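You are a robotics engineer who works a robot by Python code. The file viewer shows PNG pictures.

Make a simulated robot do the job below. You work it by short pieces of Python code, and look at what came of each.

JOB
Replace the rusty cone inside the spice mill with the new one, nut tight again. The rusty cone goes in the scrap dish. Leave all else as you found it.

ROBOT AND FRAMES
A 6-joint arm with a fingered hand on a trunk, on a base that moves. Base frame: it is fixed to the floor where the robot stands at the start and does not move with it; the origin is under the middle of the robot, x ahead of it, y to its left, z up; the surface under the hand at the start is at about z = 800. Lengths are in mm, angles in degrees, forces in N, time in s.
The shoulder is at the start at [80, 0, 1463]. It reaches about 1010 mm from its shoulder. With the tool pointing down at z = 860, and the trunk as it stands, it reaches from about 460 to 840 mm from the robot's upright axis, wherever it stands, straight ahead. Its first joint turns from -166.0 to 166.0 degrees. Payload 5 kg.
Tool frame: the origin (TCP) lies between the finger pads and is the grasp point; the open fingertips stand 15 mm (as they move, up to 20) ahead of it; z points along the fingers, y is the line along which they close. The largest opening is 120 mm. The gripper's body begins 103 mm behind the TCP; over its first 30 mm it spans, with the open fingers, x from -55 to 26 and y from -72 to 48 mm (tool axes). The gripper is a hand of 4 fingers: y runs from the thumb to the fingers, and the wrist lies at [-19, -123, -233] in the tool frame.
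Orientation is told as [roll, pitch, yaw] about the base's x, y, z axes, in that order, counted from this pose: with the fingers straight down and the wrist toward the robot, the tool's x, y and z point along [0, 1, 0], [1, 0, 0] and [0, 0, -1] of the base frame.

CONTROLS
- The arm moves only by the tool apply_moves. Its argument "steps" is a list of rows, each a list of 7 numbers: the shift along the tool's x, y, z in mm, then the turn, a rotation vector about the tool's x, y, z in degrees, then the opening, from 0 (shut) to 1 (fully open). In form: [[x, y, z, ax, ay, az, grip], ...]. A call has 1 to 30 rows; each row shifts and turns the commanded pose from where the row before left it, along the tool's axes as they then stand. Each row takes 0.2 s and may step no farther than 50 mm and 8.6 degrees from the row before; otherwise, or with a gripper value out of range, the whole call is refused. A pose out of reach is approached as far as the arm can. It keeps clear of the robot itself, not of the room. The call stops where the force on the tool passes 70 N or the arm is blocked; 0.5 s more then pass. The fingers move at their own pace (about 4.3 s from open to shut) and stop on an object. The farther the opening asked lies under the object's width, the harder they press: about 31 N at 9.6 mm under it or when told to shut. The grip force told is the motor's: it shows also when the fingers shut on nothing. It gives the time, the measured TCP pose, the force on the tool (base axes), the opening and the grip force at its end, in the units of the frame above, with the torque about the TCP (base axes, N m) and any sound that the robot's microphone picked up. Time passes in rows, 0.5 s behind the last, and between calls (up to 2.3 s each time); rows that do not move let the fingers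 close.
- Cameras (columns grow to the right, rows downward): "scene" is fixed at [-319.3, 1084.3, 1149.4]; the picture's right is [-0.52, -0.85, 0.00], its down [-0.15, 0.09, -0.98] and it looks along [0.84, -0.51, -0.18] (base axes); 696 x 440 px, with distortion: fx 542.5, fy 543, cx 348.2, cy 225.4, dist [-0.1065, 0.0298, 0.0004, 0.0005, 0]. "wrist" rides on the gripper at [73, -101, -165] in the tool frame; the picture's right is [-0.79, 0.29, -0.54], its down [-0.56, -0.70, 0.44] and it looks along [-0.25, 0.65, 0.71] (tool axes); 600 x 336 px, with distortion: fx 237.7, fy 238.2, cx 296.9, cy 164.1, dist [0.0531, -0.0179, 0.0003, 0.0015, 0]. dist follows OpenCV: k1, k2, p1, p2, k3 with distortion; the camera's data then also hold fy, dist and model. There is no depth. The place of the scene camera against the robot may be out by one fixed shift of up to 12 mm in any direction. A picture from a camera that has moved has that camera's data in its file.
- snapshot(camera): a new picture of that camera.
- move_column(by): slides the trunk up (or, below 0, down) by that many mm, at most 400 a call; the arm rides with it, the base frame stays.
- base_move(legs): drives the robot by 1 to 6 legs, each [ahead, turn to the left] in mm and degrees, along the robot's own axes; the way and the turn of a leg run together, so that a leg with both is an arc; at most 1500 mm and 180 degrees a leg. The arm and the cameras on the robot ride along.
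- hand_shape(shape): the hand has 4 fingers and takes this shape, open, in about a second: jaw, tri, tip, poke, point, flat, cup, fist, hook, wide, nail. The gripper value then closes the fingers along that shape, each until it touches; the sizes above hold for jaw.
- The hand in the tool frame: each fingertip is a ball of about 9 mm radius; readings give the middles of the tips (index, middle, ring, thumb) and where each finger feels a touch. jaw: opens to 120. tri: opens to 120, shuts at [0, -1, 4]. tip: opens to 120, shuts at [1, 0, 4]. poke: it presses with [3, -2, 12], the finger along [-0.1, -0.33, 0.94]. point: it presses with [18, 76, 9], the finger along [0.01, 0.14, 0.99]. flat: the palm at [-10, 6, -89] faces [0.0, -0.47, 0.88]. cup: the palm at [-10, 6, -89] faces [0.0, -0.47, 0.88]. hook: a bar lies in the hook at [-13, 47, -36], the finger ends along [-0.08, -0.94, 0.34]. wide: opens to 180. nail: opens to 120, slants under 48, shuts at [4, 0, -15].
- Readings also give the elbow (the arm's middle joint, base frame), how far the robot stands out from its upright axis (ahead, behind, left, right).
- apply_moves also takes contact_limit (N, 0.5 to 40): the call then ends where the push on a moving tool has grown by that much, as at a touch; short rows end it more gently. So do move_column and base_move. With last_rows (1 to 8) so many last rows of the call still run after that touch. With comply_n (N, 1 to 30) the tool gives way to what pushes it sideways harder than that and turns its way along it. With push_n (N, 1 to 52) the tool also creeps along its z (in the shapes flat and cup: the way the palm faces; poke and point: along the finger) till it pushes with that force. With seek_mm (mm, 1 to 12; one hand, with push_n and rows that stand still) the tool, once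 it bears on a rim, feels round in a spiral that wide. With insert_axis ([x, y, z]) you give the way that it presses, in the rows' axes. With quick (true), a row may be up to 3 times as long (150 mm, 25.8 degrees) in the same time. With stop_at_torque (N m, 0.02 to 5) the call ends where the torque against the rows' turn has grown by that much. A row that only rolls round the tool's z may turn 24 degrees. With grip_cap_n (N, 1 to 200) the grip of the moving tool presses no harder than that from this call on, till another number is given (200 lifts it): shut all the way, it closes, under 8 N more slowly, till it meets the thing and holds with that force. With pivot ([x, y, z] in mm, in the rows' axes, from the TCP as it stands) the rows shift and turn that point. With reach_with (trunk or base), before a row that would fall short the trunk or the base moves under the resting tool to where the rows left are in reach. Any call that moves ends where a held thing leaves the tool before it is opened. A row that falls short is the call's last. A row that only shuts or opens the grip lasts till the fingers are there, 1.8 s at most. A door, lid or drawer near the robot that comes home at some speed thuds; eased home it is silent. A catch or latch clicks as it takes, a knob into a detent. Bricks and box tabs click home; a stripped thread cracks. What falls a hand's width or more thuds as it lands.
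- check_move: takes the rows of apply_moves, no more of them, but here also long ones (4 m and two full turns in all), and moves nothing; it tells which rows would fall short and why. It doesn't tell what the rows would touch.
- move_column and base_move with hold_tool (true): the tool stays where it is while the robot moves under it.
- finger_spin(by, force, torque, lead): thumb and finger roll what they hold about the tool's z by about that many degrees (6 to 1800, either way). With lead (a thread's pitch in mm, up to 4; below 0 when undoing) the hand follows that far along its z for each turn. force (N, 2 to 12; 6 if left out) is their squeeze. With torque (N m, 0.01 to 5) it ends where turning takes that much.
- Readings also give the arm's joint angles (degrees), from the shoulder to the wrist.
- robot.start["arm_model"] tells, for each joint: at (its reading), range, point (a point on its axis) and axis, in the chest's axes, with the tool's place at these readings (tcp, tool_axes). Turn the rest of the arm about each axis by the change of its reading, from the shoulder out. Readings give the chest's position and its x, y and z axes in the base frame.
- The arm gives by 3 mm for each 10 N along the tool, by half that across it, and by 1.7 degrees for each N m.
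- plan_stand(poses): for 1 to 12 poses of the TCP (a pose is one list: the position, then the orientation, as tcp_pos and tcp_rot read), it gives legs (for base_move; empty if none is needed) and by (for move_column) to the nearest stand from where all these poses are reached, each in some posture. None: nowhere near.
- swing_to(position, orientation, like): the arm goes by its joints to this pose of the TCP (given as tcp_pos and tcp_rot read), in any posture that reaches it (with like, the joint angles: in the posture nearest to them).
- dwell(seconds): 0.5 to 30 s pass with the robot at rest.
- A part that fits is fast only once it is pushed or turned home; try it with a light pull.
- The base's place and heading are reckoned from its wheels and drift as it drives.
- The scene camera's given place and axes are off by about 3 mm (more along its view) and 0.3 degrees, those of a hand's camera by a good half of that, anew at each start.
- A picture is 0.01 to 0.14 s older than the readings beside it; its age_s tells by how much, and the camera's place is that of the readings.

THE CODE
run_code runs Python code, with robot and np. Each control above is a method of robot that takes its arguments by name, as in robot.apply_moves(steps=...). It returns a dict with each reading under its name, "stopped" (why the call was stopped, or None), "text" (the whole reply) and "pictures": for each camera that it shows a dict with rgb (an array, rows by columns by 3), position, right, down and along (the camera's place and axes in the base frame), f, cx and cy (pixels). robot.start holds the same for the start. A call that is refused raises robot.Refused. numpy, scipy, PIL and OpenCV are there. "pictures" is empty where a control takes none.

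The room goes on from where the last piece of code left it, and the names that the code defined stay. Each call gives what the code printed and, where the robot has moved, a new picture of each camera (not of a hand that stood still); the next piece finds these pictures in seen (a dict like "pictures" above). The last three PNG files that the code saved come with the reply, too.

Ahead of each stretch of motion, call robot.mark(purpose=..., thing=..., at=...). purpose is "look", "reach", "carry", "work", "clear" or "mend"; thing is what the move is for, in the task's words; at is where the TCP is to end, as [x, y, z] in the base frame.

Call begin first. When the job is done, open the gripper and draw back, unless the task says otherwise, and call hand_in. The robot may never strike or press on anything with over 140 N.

Request:
begin()

```text
The code runs in /workdir/runs/start0.
t: 0.0
tcp_pos: [548.6, 230.2, 1109.7]
tcp_rot: [0.0, 0.0, -0.1]
force: [-0.1, 0.7, 0.1]
torque: [0.0, -0.02, -0.03]
grip_width: 119.8
finger_force: 0.1
shape: jaw
fingertips: [[7.7, 68.5, 3.3], [-13.3, 69.4, 4.9], [-35.7, 69.6, 0.1], [-0.8, -68.9, 2.0]]
joint angles: [-31.5, 19.5, 0.0, 124.1, -19.5, -109.8, 19.3]
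elbow: [223.9, 93.4, 1090.2]
trunk travel left (down, up): [-742.0, 98.0]
robot x, y, heading: [-0.9, 0.4, 0.4]
stands out: [640.0, 296.0, 338.0, 338.0]
chest position: [-0.6, 0.2, 1463.6]
chest axes: [[1.0, 0.0, -0.0001], [0.0, 1.0, -0.0001], [0.0001, 0.0001, 1.0]]
at 0 s; pictures: scene, wrist
```

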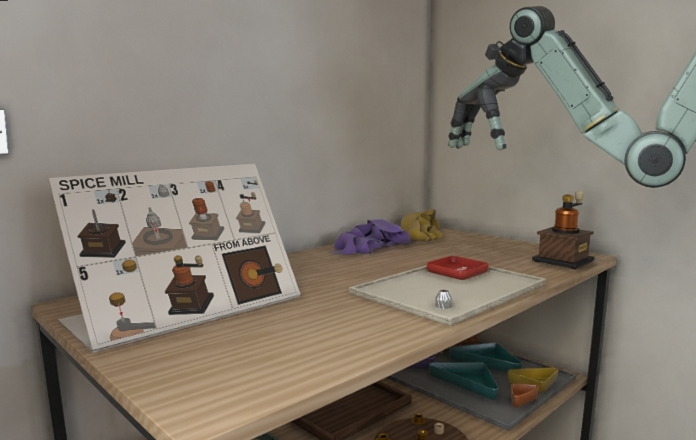

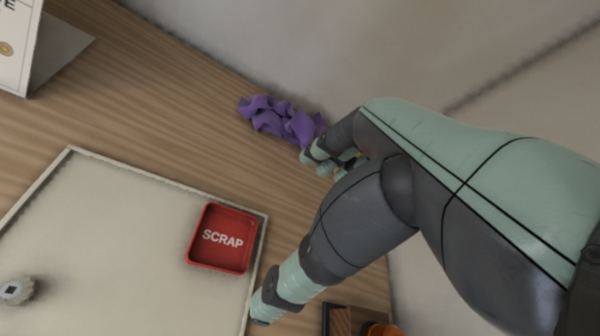

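```python
from PIL import Image
import cv2, json
s=robot.start
print({k:v for k,v in s.items() if k not in('pictures','text')})
for k,p in s['pictures'].items():
    print(k,{a:b for a,b in p.items() if a!='rgb'})
def crop(p,box,sc,name):
    im=Image.fromarray(p['rgb']).crop(box)
    im=im.resize((int(im.width*sc),int(im.height*sc)),Image.BICUBIC); im.save(name)
sp=s['pictures']['scene']
crop(sp,(40,155,310,355),4.5,'a.png')
crop(sp,(510,175,620,285),9,'b.png')
crop(sp,(340,240,560,330),5,'c.png')
```

```text
{'stopped': None, 't': 0.0, 'tcp_pos': [548.6, 230.2, 1109.7], 'tcp_rot': [0.0, 0.0, -0.1], 'force': [-0.1, 0.7, 0.1], 'torque': [0.0, -0.02, -0.03], 'grip_width': 119.8, 'finger_force': 0.1, 'shape': 'jaw', 'fingertips': [[7.7, 68.5, 3.3], [-13.3, 69.4, 4.9], [-35.7, 69.6, 0.1], [-0.8, -68.9, 2.0]], 'joint angles': [-31.5, 19.5, 0.0, 124.1, -19.5, -109.8, 19.3], 'elbow': [223.9, 93.4, 1090.2], 'trunk travel left (down, up)': [-742.0, 98.0], 'robot x, y, heading': [-0.9, 0.4, 0.4], 'stands out': [640.0, 296.0, 338.0, 338.0], 'chest position': [-0.6, 0.2, 1463.6], 'chest axes': [[1.0, 0.0, -0.0001], [0.0, 1.0, -0.0001], [0.0001, 0.0001, 1.0]], 'arm_model': {'at': [-31.54, 19.54, 0.0, 124.06, -19.51, -109.78, 19.27], 'range': [[-164.0, 164.0], [-66.0, 124.0], [0.0, 0.0], [2.0, 147.0], [-164.0, 164.0], [-115.0, 115.0], [-172.0, 172.0]], 'point': [[79.9, -0.1, 105.1], [79.9, -0.1, 0.1], [114.7, 21.3, -115.0], [227.1, 90.2, -370.6], [308.6, 140.3, -306.1], [425.5, 212.0, -120.0], [467.6, 212.0, -175.9]], 'axis': [[0.0001, 0.0001, -1.0], [0.5231, -0.8523, 0.0], [0.0, 0.0, 0.0], [0.5231, -0.8523, 0.0], [0.5057, 0.3104, 0.8049], [0.2639, -0.944, 0.1982], [0.6017, 0.0005, -0.7987]], 'slides': [False, False, False, False, False, False, False], 'tcp': [548.4, 231.6, -353.0],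 'tool_axes': [[-0.0003, 1.0, 0.0004], [1.0, 0.0003, -0.0001], [-0.0001, 0.0004, -1.0]]}}
scene {'position': array([-319.3, 1084.3, 1149.4]), 'right': array([-0.5194, -0.8546,  0.    ]), 'down': array([-0.1546,  0.0939, -0.9835]), 'along': array([ 0.8405, -0.5108, -0.1809]), 'f': 542.5, 'cx': 348.2, 'cy': 225.4, 'fy': 543.0, 'dist': array([-0.1065,  0.0298,  0.0004,  0.0005,  0.    ]), 'model': 'radial', 'age_s': 0.055}
wrist {'position': array([ 447.4,  305. , 1274. ]), 'right': array([ 0.2886, -0.79  ,  0.541 ]), 'down': array([-0.6998, -0.5596, -0.4439]), 'along': array([ 0.6534, -0.2505, -0.7143]), 'f': 237.7, 'cx': 296.9, 'cy': 164.1, 'fy': 238.2, 'dist': array([ 0.0531, -0.0179,  0.0003,  0.0015,  0.    ]), 'model': 'radial', 'age_s': 0.033}
at 0 s; pictures: a.png, b.png, c.png
```

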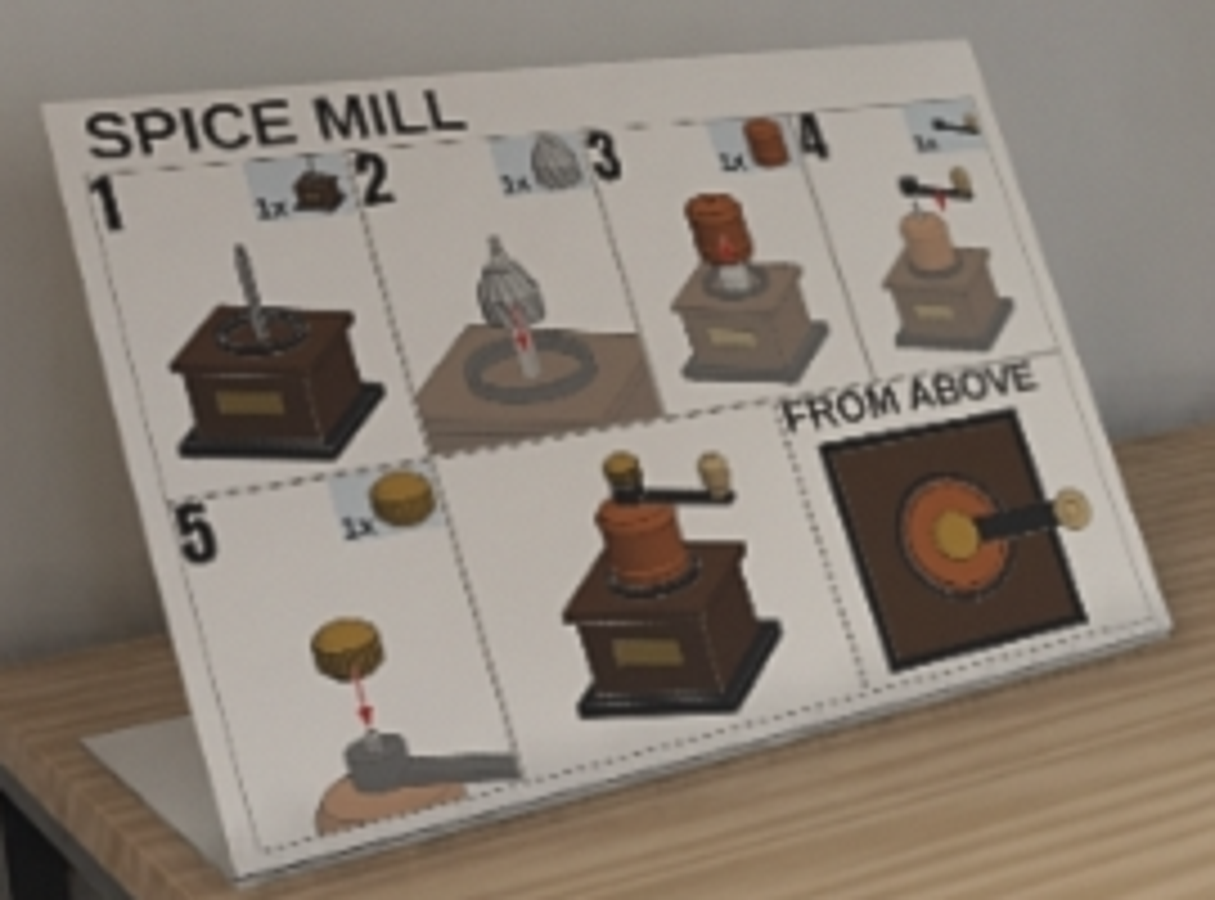

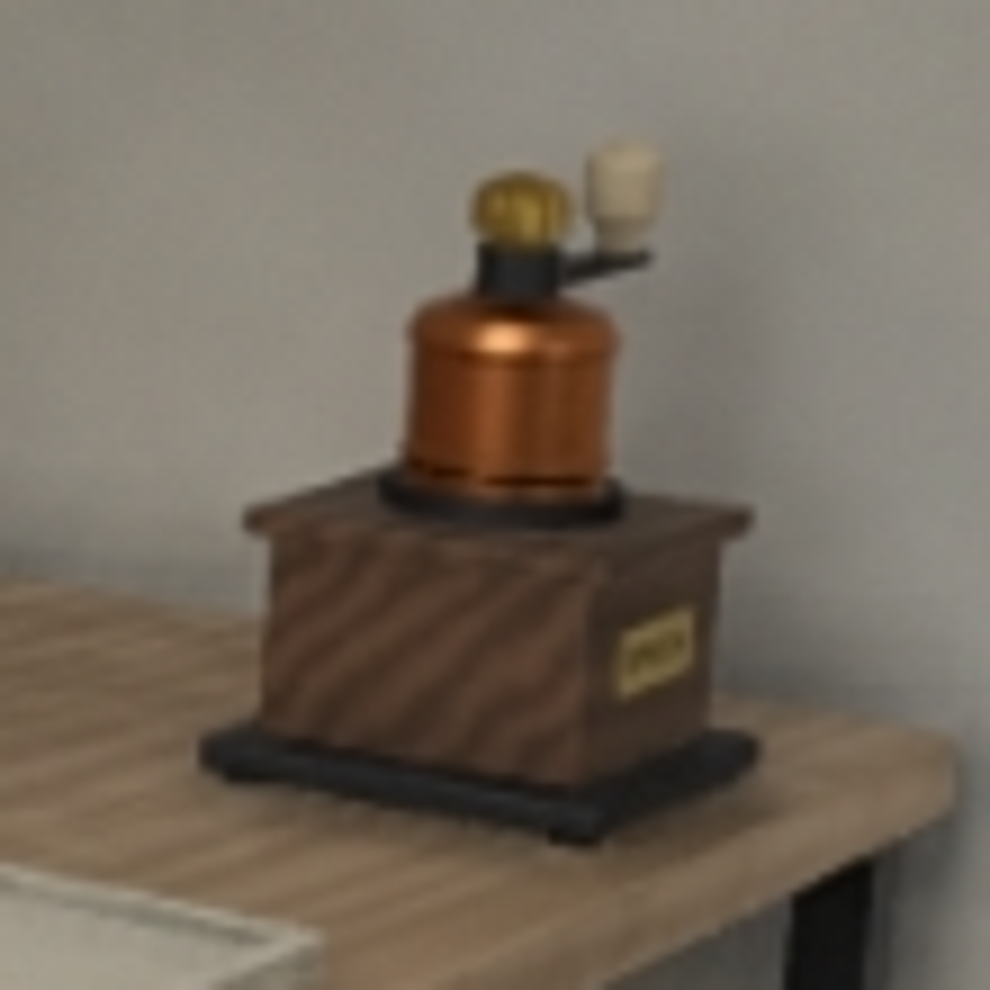

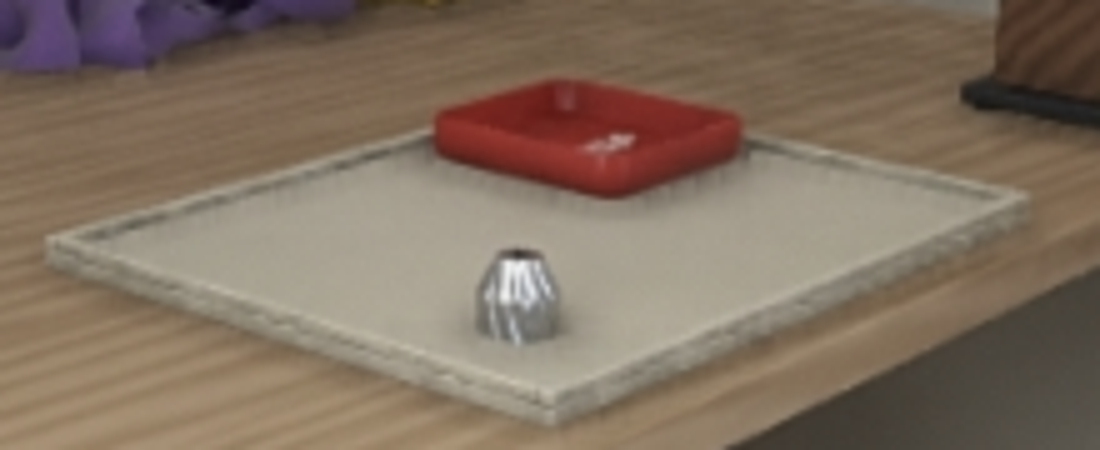

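```python
from scipy.spatial.transform import Rotation as Rot
np.set_printoptions(precision=2,suppress=True)
def K(p): return np.array([[p['f'],0,p['cx']],[0,p['fy'],p['cy']],[0,0,1.]])
def Rc(p): return np.array([p['right'],p['down'],p['along']],float)
def ray(p,uv):
    x=cv2.undistortPointsIter(np.array([[uv]],float),K(p),np.array(p['dist']),None,None,(3,100,1e-9))[0,0]
    d=Rc(p).T@np.array([x[0],x[1],1]); return np.array(p['position'],float),d/np.linalg.norm(d)
def onz(p,uv,z):
    o,d=ray(p,uv); return o+d*(z-o[2])/d[2]
def proj(p,X):
    X=np.atleast_2d(np.array(X,float)); c=(X-p['position'])@Rc(p).T
    return cv2.projectPoints(c,np.zeros(3),np.zeros(3),K(p),np.array(p['dist']))[0][:,0]
def tri(*obs):
    A=np.zeros((3,3));b=np.zeros(3);rs=[ray(p,uv) for p,uv in obs]
    for o,d in rs:
        M=np.eye(3)-np.outer(d,d);A+=M;b+=M@o
    X=np.linalg.solve(A,b)
    return X,[round(float(np.linalg.norm(np.cross(X-o,d))),1) for o,d in rs]
from PIL import ImageDraw
def crop(p,box,sc,name,pts=None,grid=10,rgb=None):
    im=Image.fromarray(p['rgb'] if rgb is None else rgb).crop(box)
    im=im.resize((int(im.width*sc),int(im.height*sc)),Image.BICUBIC)
    d=ImageDraw.Draw(im)
    if grid:
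        for u in range((box[0]//grid+1)*grid,box[2],grid):
            x=(u-box[0]+.5)*sc; d.line([(x,0),(x,8)],fill=(255,255,0)); d.text((x-8,9),str(u),fill=(255,255,0))
        for v in range((box[1]//grid+1)*grid,box[3],grid):
            y=(v-box[1]+.5)*sc; d.line([(0,y),(8,y)],fill=(255,255,0)); d.text((10,y-5),str(v),fill=(255,255,0))
    if pts is not None:
        for u,v in pts:
            x=(u-box[0]+.5)*sc;y=(v-box[1]+.5)*sc; d.ellipse([x-1.5,y-1.5,x+1.5,y+1.5],fill=(0,255,0))
    im.save(name)
def avg(cam,n=6):
    ps=[robot.snapshot(camera=cam)['pictures'][cam] for i in range(n)]
    p=dict(ps[-1]); p['rgb']=np.clip(np.mean([q['rgb'].astype(float) for q in ps],0)+.5,0,255).astype(np.uint8); return p
S0=avg('scene');W0=avg('wrist')
crop(W0,(0,120,420,336),3,'a.png',grid=20)
crop(W0,(0,260,60,320),14,'b.png')
crop(S0,(520,180,610,280),11,'c.png')
```

```text
at 0 s; pictures: a.png, b.png, c.png
```

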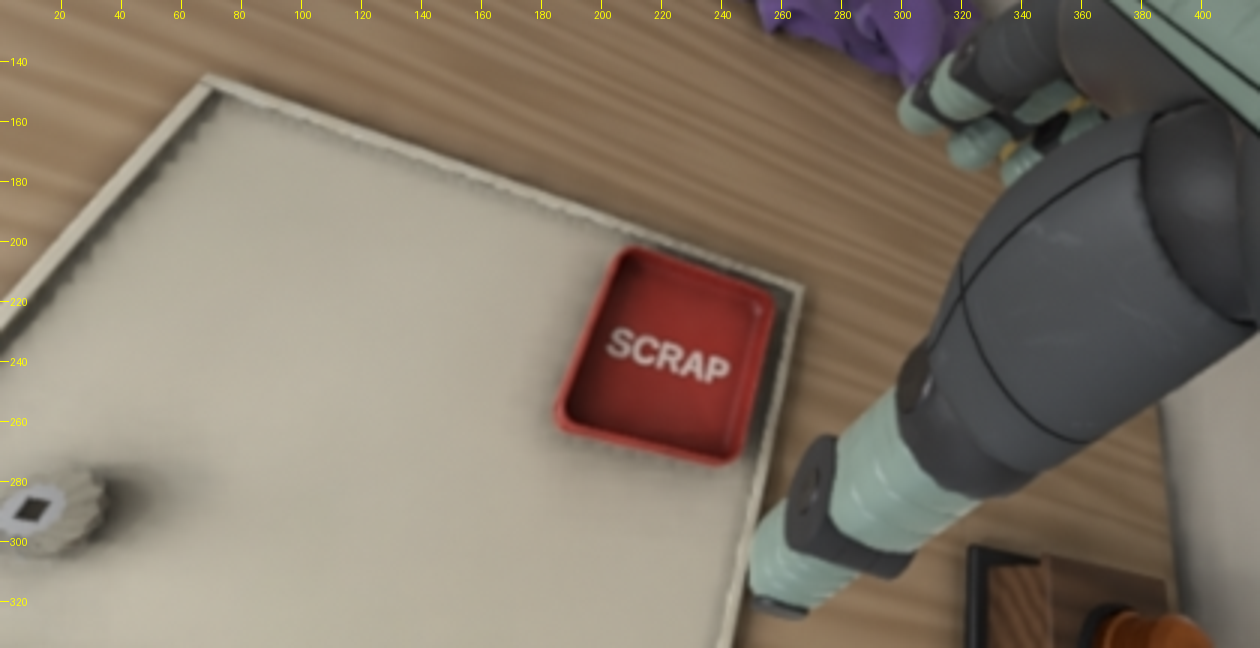

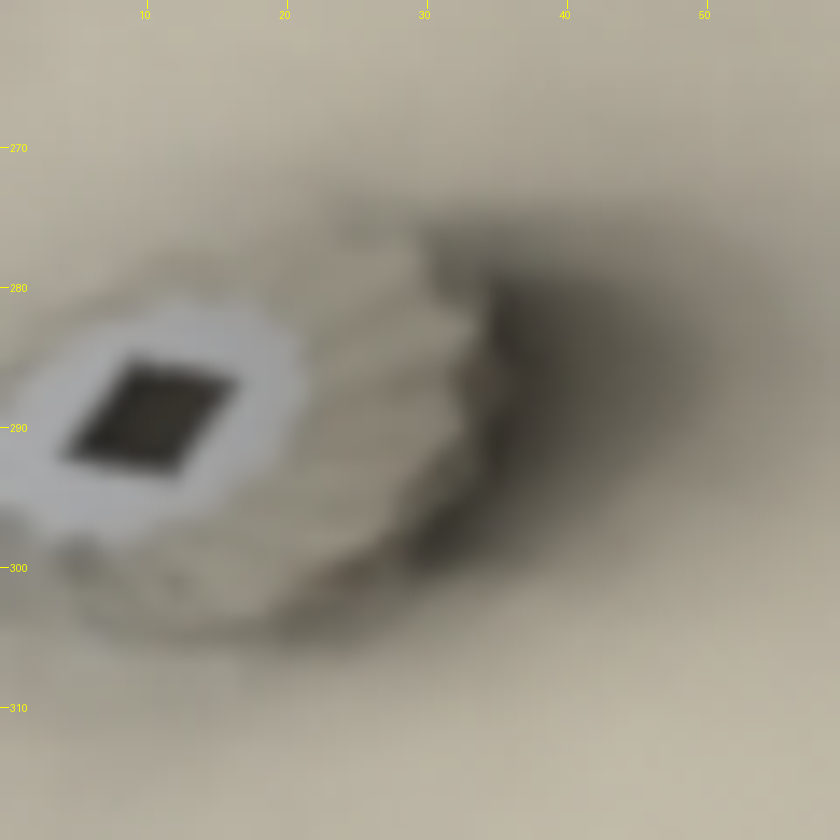

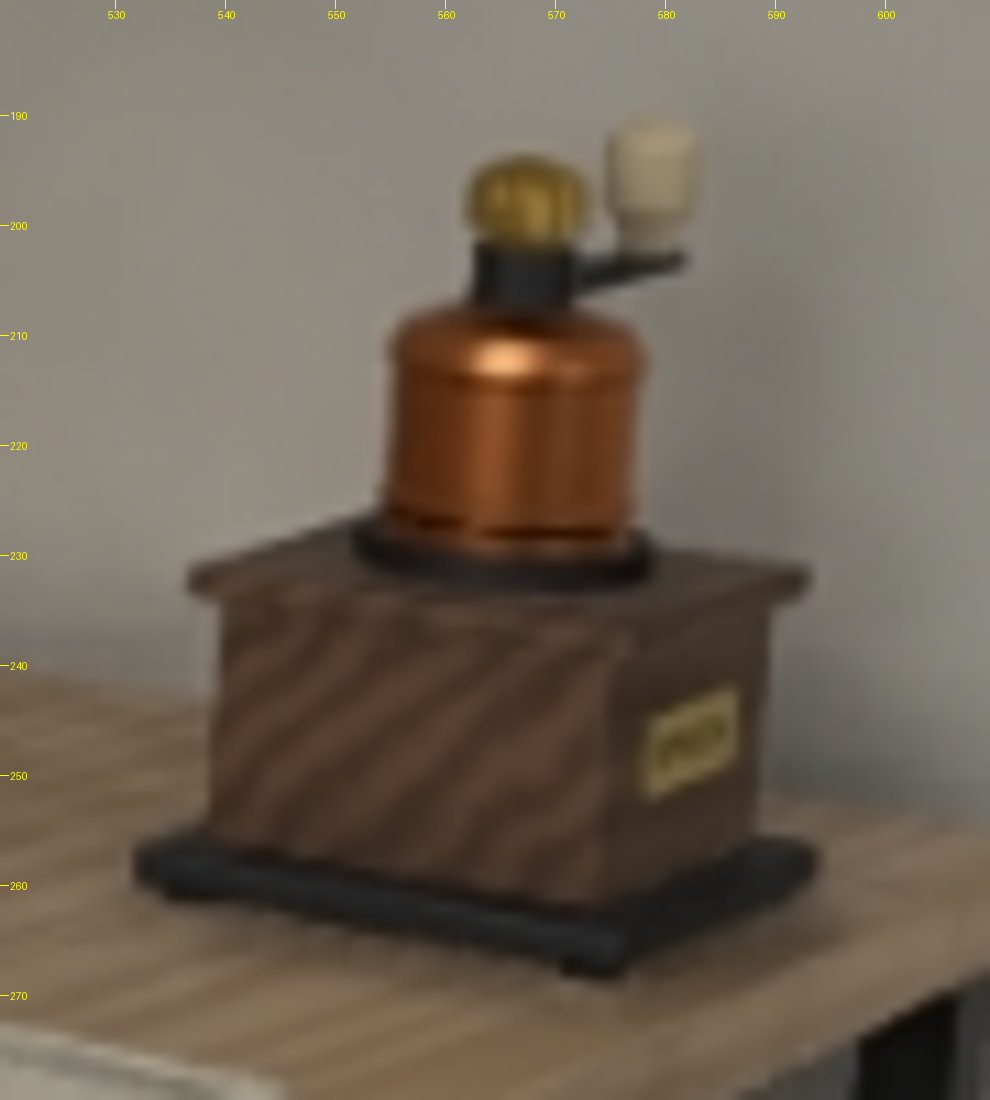

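```python
print('cone top',tri((S0,(443.3,290.3)),(W0,(10.3,289.3))))
print('tray far-left',tri((S0,(349,287.3)),(W0,(68.5,144))))
print('mill base corner',tri((S0,(531.8,257)),(W0,(323,301.5))))
print('mill top corner',tri((S0,(536.8,231.3)),(W0,(349,305))))
for n,uv in [('near-left',(450.3,320)),('near-right',(545.3,278.3)),('far-left',(349,287.3))]:
    print(n,onz(S0,uv,808))
print(onz(W0,(267,215),808),onz(W0,(68.5,144),808))
for uv in [(209,201),(258,217),(245,275),(183,261)]: print('dish',onz(W0,uv,822))
for uv in [(9,284.8),(16.7,286.5),(12,293.7),(3.6,292.2)]: print('hole',onz(W0,uv,835))
for uv in [(531.8,257),(576,264.5),(594,256.8)]: print('base',onz(S0,uv,812))
print(proj(S0,[[548.6-68.9,230.2-.8,1109.7-2],[548.6+68.5,230.2+7.7,1109.7-3.3]]))
crop(S0,(435,90,525,160),11,'a.png',pts=proj(S0,[[548.6-68.9,230.2-.8,1109.7-2],[548.6+68.5,230.2+7.7,1109.7-3.3],[548.6+69.4,230.2-13.3,1109.7-4.9],[548.6+69.6,230.2-35.7,1109.7-.1]]))
crop(W0,(230,120,420,336),5,'b.png',pts=proj(W0,[[548.6-68.9,230.2-.8,1109.7-2],[548.6+68.5,230.2+7.7,1109.7-3.3],[548.6+69.4,230.2-13.3,1109.7-4.9],[548.6+69.6,230.2-35.7,1109.7-.1]]))
crop(S0,(425,280,465,315),24,'c.png',grid=5)
```

```text
cone top (array([436.76, 411.84, 840.07]), [0.2, 0.2])
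tray far-left (array([618.75, 512.13, 814.81]), [0.1, 0.1])
mill base corner (array([591.14, -25.09, 816.75]), [1.5, 1.5])
mill top corner (array([587.59, -34.91, 884.34]), [0.9, 0.9])
near-left [371.5  450.29 808.  ]
near-right [458.87  81.81 808.  ]
far-left [638.08 500.46 808.  ]
[696.19 161.2  808.  ] [621.21 515.11 808.  ]
dish [649.93 283.69 822.  ]
dish [673.93 181.86 822.  ]
dish [564.92 157.82 822.  ]
dish [540.87 264.99 822.  ]
hole [439.91 417.64 835.  ]
hole [441.09 410.51 835.  ]
hole [433.9  408.66 835.  ]
hole [432.38 416.1  835.  ]
base [604.1  -43.22 812.  ]
base [490.27 -75.3  812.  ]
base [ 515.29 -187.77  812.  ]
[[500.09 147.02]
 [452.33 145.4 ]]
at 0 s; pictures: a.png, b.png, c.png
```

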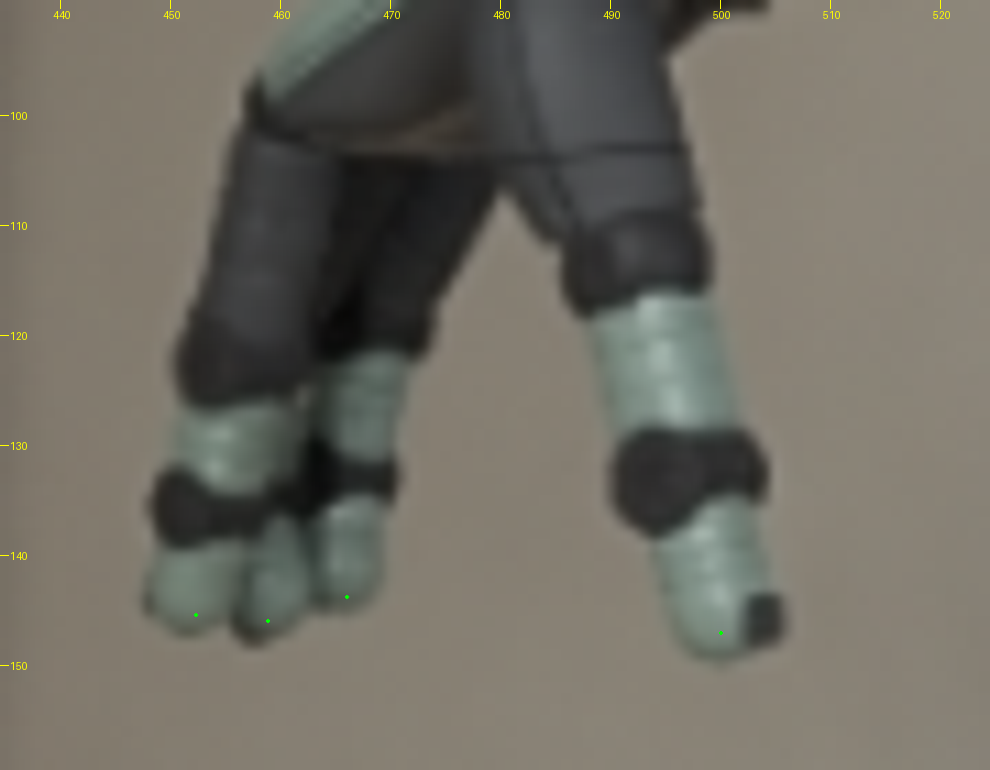

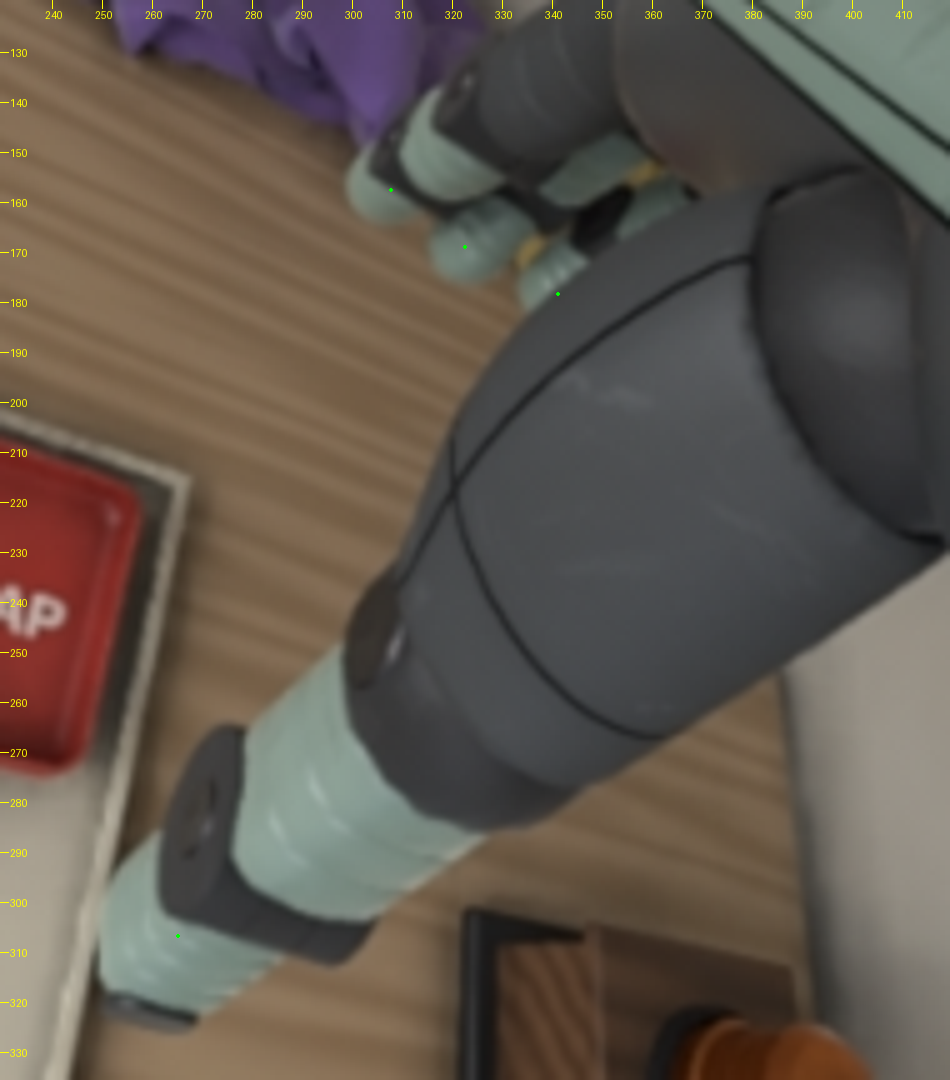

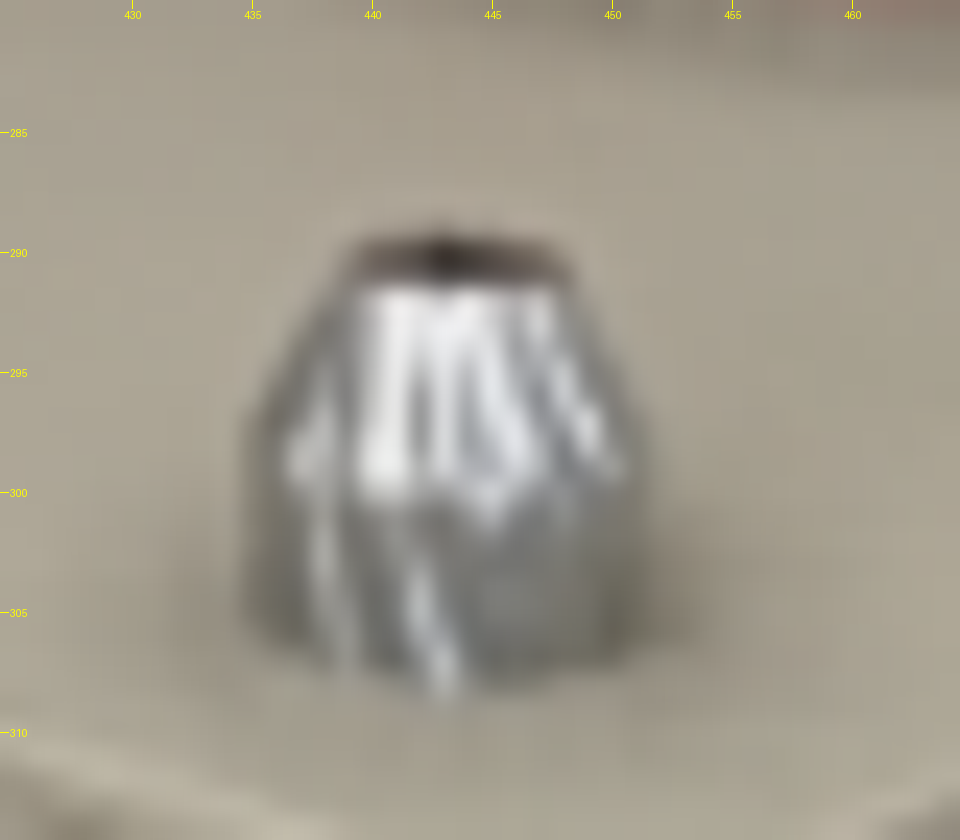

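```python
def zat(p,uv,xy):
    o,d=ray(p,uv); t=np.dot(np.array(xy)-o[:2],d[:2])/np.dot(d[:2],d[:2]); return o+t*d
for n,uv in [('nut top',(567.5,194.2)),('nut bot',(567.2,201.6)),('hub bot',(567,207.6)),('nutL',(562,198)),('nutR',(573,198)),('hubL',(562.6,204)),('hubR',(571.7,204)),('housL',(555,220)),('housR',(577.3,220)),('box top',(565,231.2))]:
    print(n,zat(S0,uv,(547,-95)))
R0=np.array([[0,1,0],[1,0,0],[0,0,-1.]]).T
def Rm(rpy): return Rot.from_euler('xyz',rpy,degrees=True).as_matrix()@R0
last=robot.start
LOG=[]
def show(r,keys=('t','stopped','tcp_pos','tcp_rot','force','torque','grip_width','finger_force','fingertips')):
    global last
    last=r; LOG.append({k:v for k,v in r.items() if k!='pictures'})
    skip=('elbow','trunk travel','robot x','stands out','chest')
    print('\n'.join(l for l in r['text'].split('\n') if not l.startswith(skip)))
    return r
def rows_from(poses,grips,p0=None,r0=None):
    p=np.array(last['tcp_pos'] if p0 is None else p0,float); R=Rm(last['tcp_rot'] if r0 is None else r0); rows=[]
    for (q,Q),g in zip(poses,grips):
        rows.append([*map(float,R.T@(q-p)),*map(float,Rot.from_matrix(R.T@Q).as_rotvec(degrees=True)),float(g)]); p,R=q,Q
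    return rows
def plan(wps,rpy,grip,v=160,blend=30,g0=None,nmin=2,p0=None,r0=None,rot_span=(0,1),grip_span=(0,.8)):
    p=np.array(last['tcp_pos'] if p0 is None else p0,float); Ra=Rm(last['tcp_rot'] if r0 is None else r0); Rb=Rm(rpy)
    P=[p]+[np.array(w,float) for w in wps]; pts=[P[0]]
    for i in range(1,len(P)-1):
        a,b,c=P[i-1],P[i],P[i+1]; la=np.linalg.norm(b-a); lc=np.linalg.norm(c-b)
        s=b+(a-b)/la*min(blend,la/2); e=b+(c-b)/lc*min(blend,lc/2)
        for t in np.linspace(0,1,15): pts.append((1-t)**2*s+2*t*(1-t)*b+t*t*e)
    pts.append(P[-1]); pts=np.array(pts); L=np.r_[0,np.cumsum(np.linalg.norm(np.diff(pts,axis=0),axis=1))]
    rv=Rot.from_matrix(Ra.T@Rb).as_rotvec(); ang=np.degrees(np.linalg.norm(rv))
    n=int(min(30,max(nmin,np.ceil(1.5*L[-1]/(v*.2)),np.ceil(1.5*ang/7/(rot_span[1]-rot_span[0])))))
    poses=[];gs=[]
    for k in range(1,n+1):
        t=k/n; s=t*t*(3-2*t)
        q=np.array([np.interp(s*L[-1],L,pts[:,j]) for j in range(3)])
        sr=np.clip((s-rot_span[0])/(rot_span[1]-rot_span[0]),0,1)
        poses.append((q,Ra@Rot.from_rotvec(rv*sr).as_matrix()))
        gs.append(grip if g0 is None or s>=grip_span[0] else g0)
    return rows_from(poses,gs,p0,r0)
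def go(wps,rpy,grip,kw={},**k):
    return show(robot.apply_moves(steps=plan(wps,rpy,grip,**k),**kw))
for tgt in [(547,-95,1040),(547,-95,970),(547,-95,895),(500,150,815),(480,240,815),(437,412,820),(437,412,900),(607,222,830)]:
    r=robot.check_move(steps=rows_from([(np.array(tgt,float),Rm([0,0,13]))],[1]))
    print(tgt,r['text'][:300])
```

```text
nut top [545.74 -95.93 981.64]
nut bot [545.34 -96.22 962.63]
hub bot [544.91 -96.53 947.17]
nutL [556.01 -88.27 971.19]
nutR [ 534.36 -104.08  972.67]
hubL [554.05 -89.75 955.82]
hubR [ 536.1  -102.85  957.12]
housL [566.78 -79.95 913.19]
housR [ 522.58 -112.18  916.9 ]
box top [545.54 -96.07 885.6 ]
(547, -95, 1040) every row is in reach
fingertips at the last pose, as now bent (base frame): [[612.0, -70.0, 1036.0], [618.0, -91.0, 1035.0], [623.0, -113.0, 1040.0], [480.0, -109.0, 1038.0]]
(547, -95, 970) every row is in reach
fingertips at the last pose, as now bent (base frame): [[612.0, -70.0, 966.0], [618.0, -91.0, 965.0], [623.0, -113.0, 970.0], [480.0, -109.0, 968.0]]
(547, -95, 895) every row is in reach
fingertips at the last pose, as now bent (base frame): [[612.0, -70.0, 891.0], [618.0, -91.0, 890.0], [623.0, -113.0, 895.0], [480.0, -109.0, 893.0]]
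(500, 150, 815) every row is in reach
fingertips at the last pose, as now bent (base frame): [[564.0, 175.0, 811.0], [570.0, 153.0, 810.0], [575.0, 132.0, 815.0], [433.0, 136.0, 813.0]]
(480, 240, 815) every row is in reach
fingertips at the last pose, as now bent (base frame): [[544.0, 265.0, 811.0], [550.0, 243.0, 810.0], [555.0, 222.0, 815.0], [413.0, 226.0, 813.0]]
(437, 412, 820) every row is in reach
fingertips at the last pose, as now bent (base frame): [[501.0, 437.0, 816.0], [507.0, 415.0, 815.0], [512.0, 394.0, 820.0], [369.0, 398.0, 818.0]]
(437, 412, 900) every row is in reach
fingertips at the last pose, as now bent (base frame): [[501.0, 437.0, 896.0], [507.0, 415.0, 895.0], [512.0, 394.0, 900.0], [369.0, 398.0, 898.0]]
(607, 222, 830) every row is in reach
fingertips at the last pose, as now bent (base frame): [[671.0, 247.0, 826.0], [677.0, 226.0, 825.0], [682.0, 204.0, 830.0], [540.0, 208.0, 828.0]]
at 0 s; pictures: scene, wrist
```

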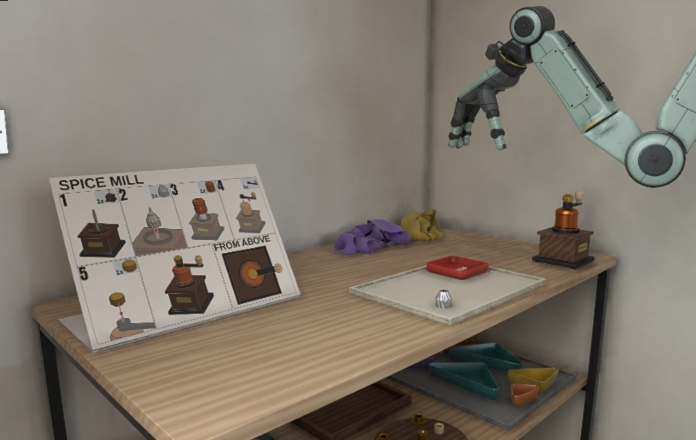

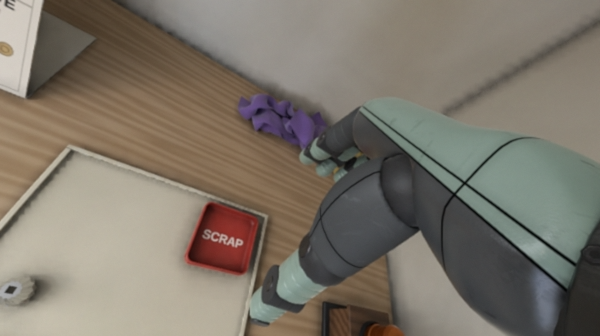

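```python
robot.mark(purpose='reach',thing='nut',at=[546,-95,972])
show(robot.hand_shape(shape='tip'))
r=go([(546,-95,1075),(546,-95,1025)],[0,0,13],0.65,v=220,blend=60)
S1=avg('scene');W1=avg('wrist')
crop(W1,(180,140,380,336),5,'a.png')
crop(S1,(520,130,620,280),7,'b.png')
```

```text
t: 0.9
tcp_pos: [548.4, 230.2, 1109.9]
tcp_rot: [0.0, 0.0, -0.1]
force: [0.3, 0.4, -0.3]
torque: [-0.01, 0.05, 0.04]
grip_width: 115.9
finger_force: 0.1
shape: tip
fingertips: [[0.2, 64.5, 4.5], [-11.6, -4.1, -50.4], [-34.1, -7.4, -62.7], [-0.2, -70.4, 2.1]]
joint angles: [-31.6, 19.5, 0.0, 124.1, -19.6, -109.8, 19.3]
t: 4.0
tcp_pos: [547.5, -91.9, 1024.5]
tcp_rot: [0.2, 0.2, 13.2]
force: [-1.5, 0.2, 0.2]
torque: [-0.01, -0.03, -0.02]
grip_width: 78.3
finger_force: 0.0
shape: tip
fingertips: [[0.1, 47.7, 4.7], [-12.1, -3.6, -56.0], [-32.9, -7.5, -64.9], [0.2, -49.1, 3.6]]
joint angles: [21.6, 8.2, 0.0, 122.4, 20.3, -98.5, -25.9]
joints allow a turn about the tool's z of: [90.0, -40.0]
at 4 s; pictures: scene, wrist, a.png, b.png
```

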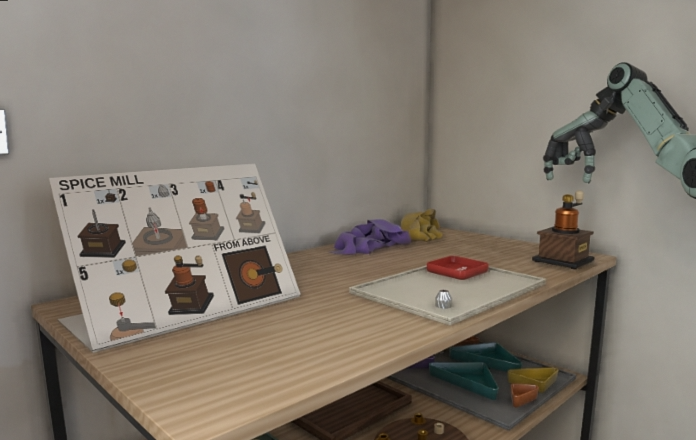

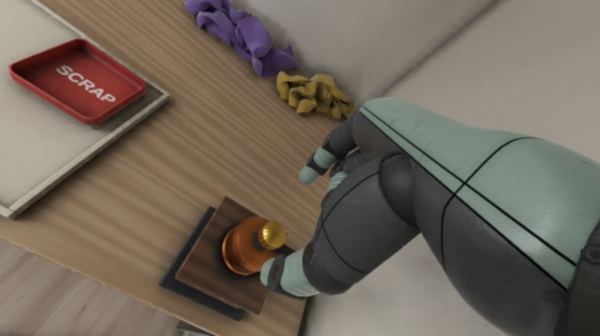

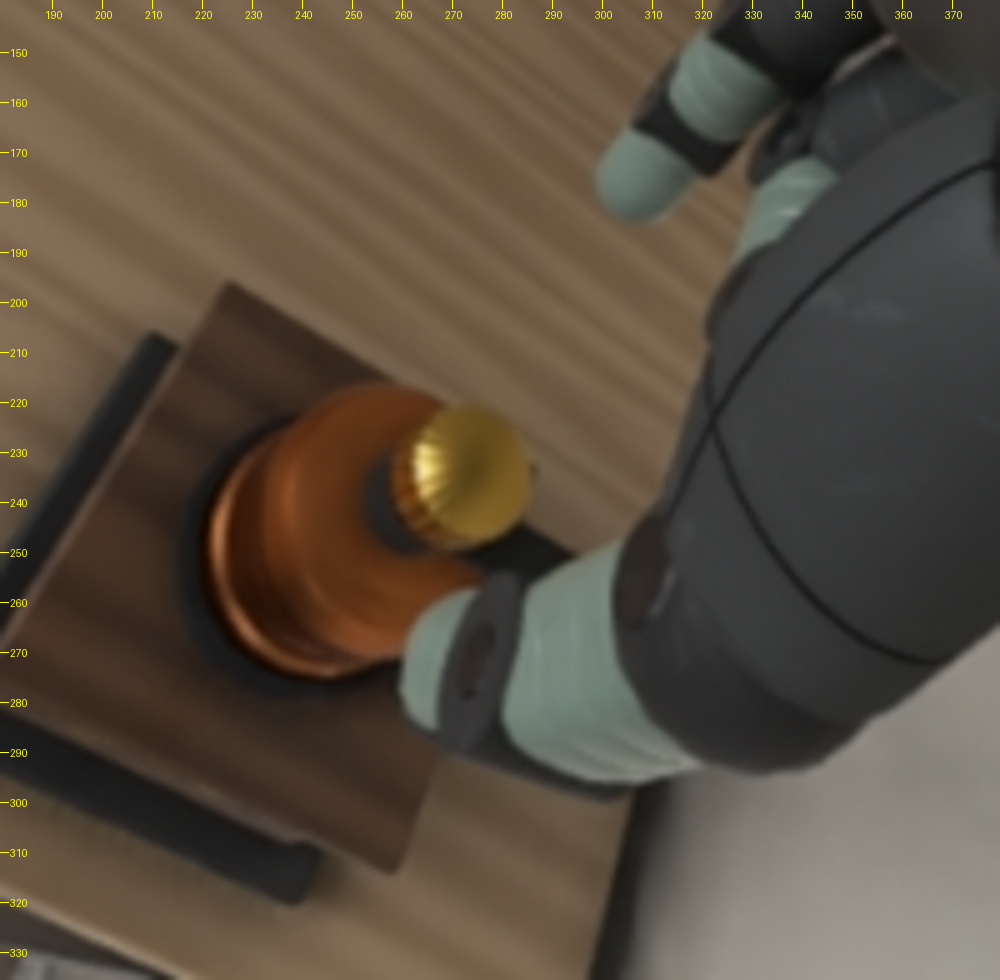

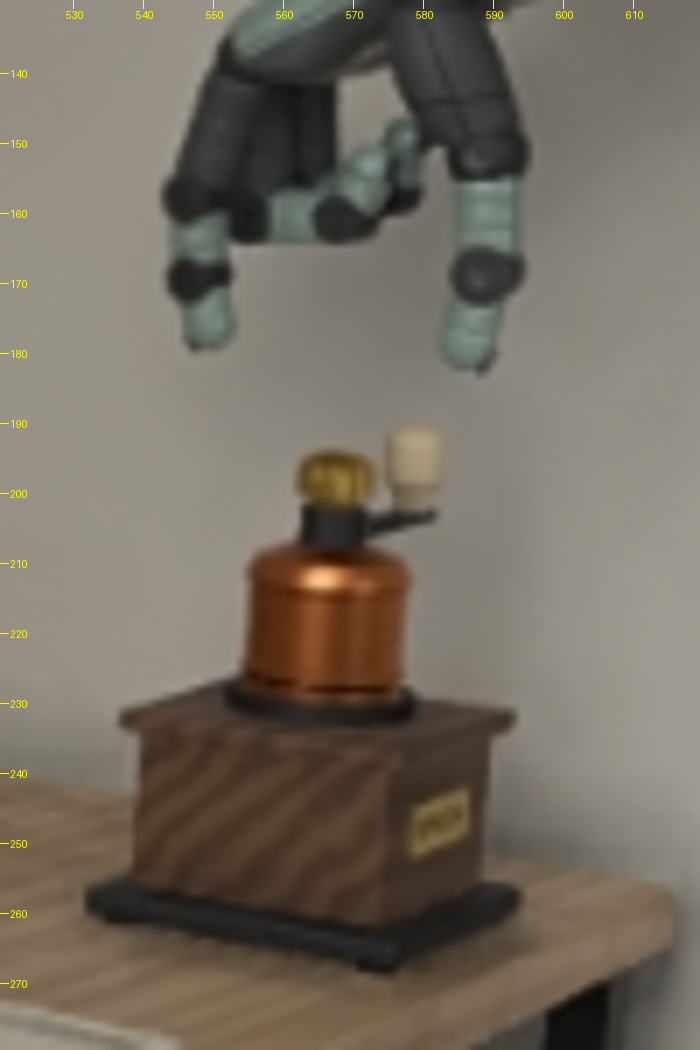

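```python
r=robot.snapshot(camera='wrist'); print(r['text']); print(r.keys())
print(W1['position'],last['pictures']['wrist']['position'])
def tips(r): return np.array(r['tcp_pos'])+np.array(r['fingertips'])@Rm(r['tcp_rot']).T
for rr,W in((robot.start,robot.start['pictures']['wrist']),(last,last['pictures']['wrist'])):
    R=Rm(rr['tcp_rot']); print(R.T@(W['position']-rr['tcp_pos']), (Rc(W)@R).round(4).tolist())
crop(W1,(150,185,310,330),7,'a.png',pts=proj(W1,tips(last)))
crop(W1,(0,20,190,230),5,'b.png')
crop(S1,(535,155,605,215),15,'c.png',pts=proj(S1,tips(last)),grid=5)
```

```text
taken
dict_keys(['stopped', 'text', 'taken', 'pictures'])
Traceback (most recent call last):
  File "code6", line 3, in <module>
    print(W1['position'],last['pictures']['wrist']['position'])
                         ~~~~~~~~~~~~~~~~^^^^^^^^^
KeyError: 'wrist'
at 4 s; pictures: none, as the robot has not moved
```

```python
print(last.keys())
def tips(r): return np.array(r['tcp_pos'])+np.array(r['fingertips'])@Rm(r['tcp_rot']).T
for rr,W in((robot.start,robot.start['pictures']['wrist']),(robot.start,W0),(last,W1),(last,r['pictures']['wrist'])):
    R=Rm(rr['tcp_rot']); print(W['position'],R.T@(W['position']-rr['tcp_pos']), (Rc(W)@R).round(4).tolist())
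S1=avg('scene');W1b=avg('wrist'); print(W1b['position'], np.abs(W1b['rgb'].astype(float)-W1['rgb']).mean())
crop(W1b,(150,185,310,330),7,'a.png',pts=proj(W1,tips(last)))
crop(W1b,(0,20,190,230),5,'b.png')
crop(S1,(535,155,605,215),15,'c.png',pts=proj(S1,tips(last)),grid=5)
```

```text
dict_keys(['stopped', 'text', 't', 'tcp_pos', 'tcp_rot', 'force', 'torque', 'grip_width', 'finger_force', 'shape', 'fingertips', 'joint angles', 'elbow', "joints allow a turn about the tool's z of", 'trunk travel left (down, up)', 'robot x, y, heading', 'stands out', 'chest position', 'chest axes', 'pictures'])
[ 447.4  305.  1274. ] [  74.62 -101.33 -164.3 ] [[-0.7895, 0.29, -0.541], [-0.5608, -0.6988, 0.4439], [-0.2494, 0.6538, 0.7143]]
[ 447.4  305.  1274. ] [  74.62 -101.33 -164.3 ] [[-0.7895, 0.29, -0.541], [-0.5608, -0.6988, 0.4439], [-0.2494, 0.6538, 0.7143]]
[ 431.8  -43.8 1188.1] [  73.82 -102.23 -162.99] [[-0.7869, 0.2884, -0.5455], [-0.5623, -0.6992, 0.4415], [-0.2539, 0.6541, 0.7125]]
[ 431.8  -43.8 1188.1] [  73.82 -102.23 -162.99] [[-0.7869, 0.2884, -0.5455], [-0.5623, -0.6992, 0.4415], [-0.2539, 0.6541, 0.7125]]
[ 431.8  -43.8 1188.1] 0.48668320105820106
at 4 s; pictures: a.png, b.png, c.png
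```

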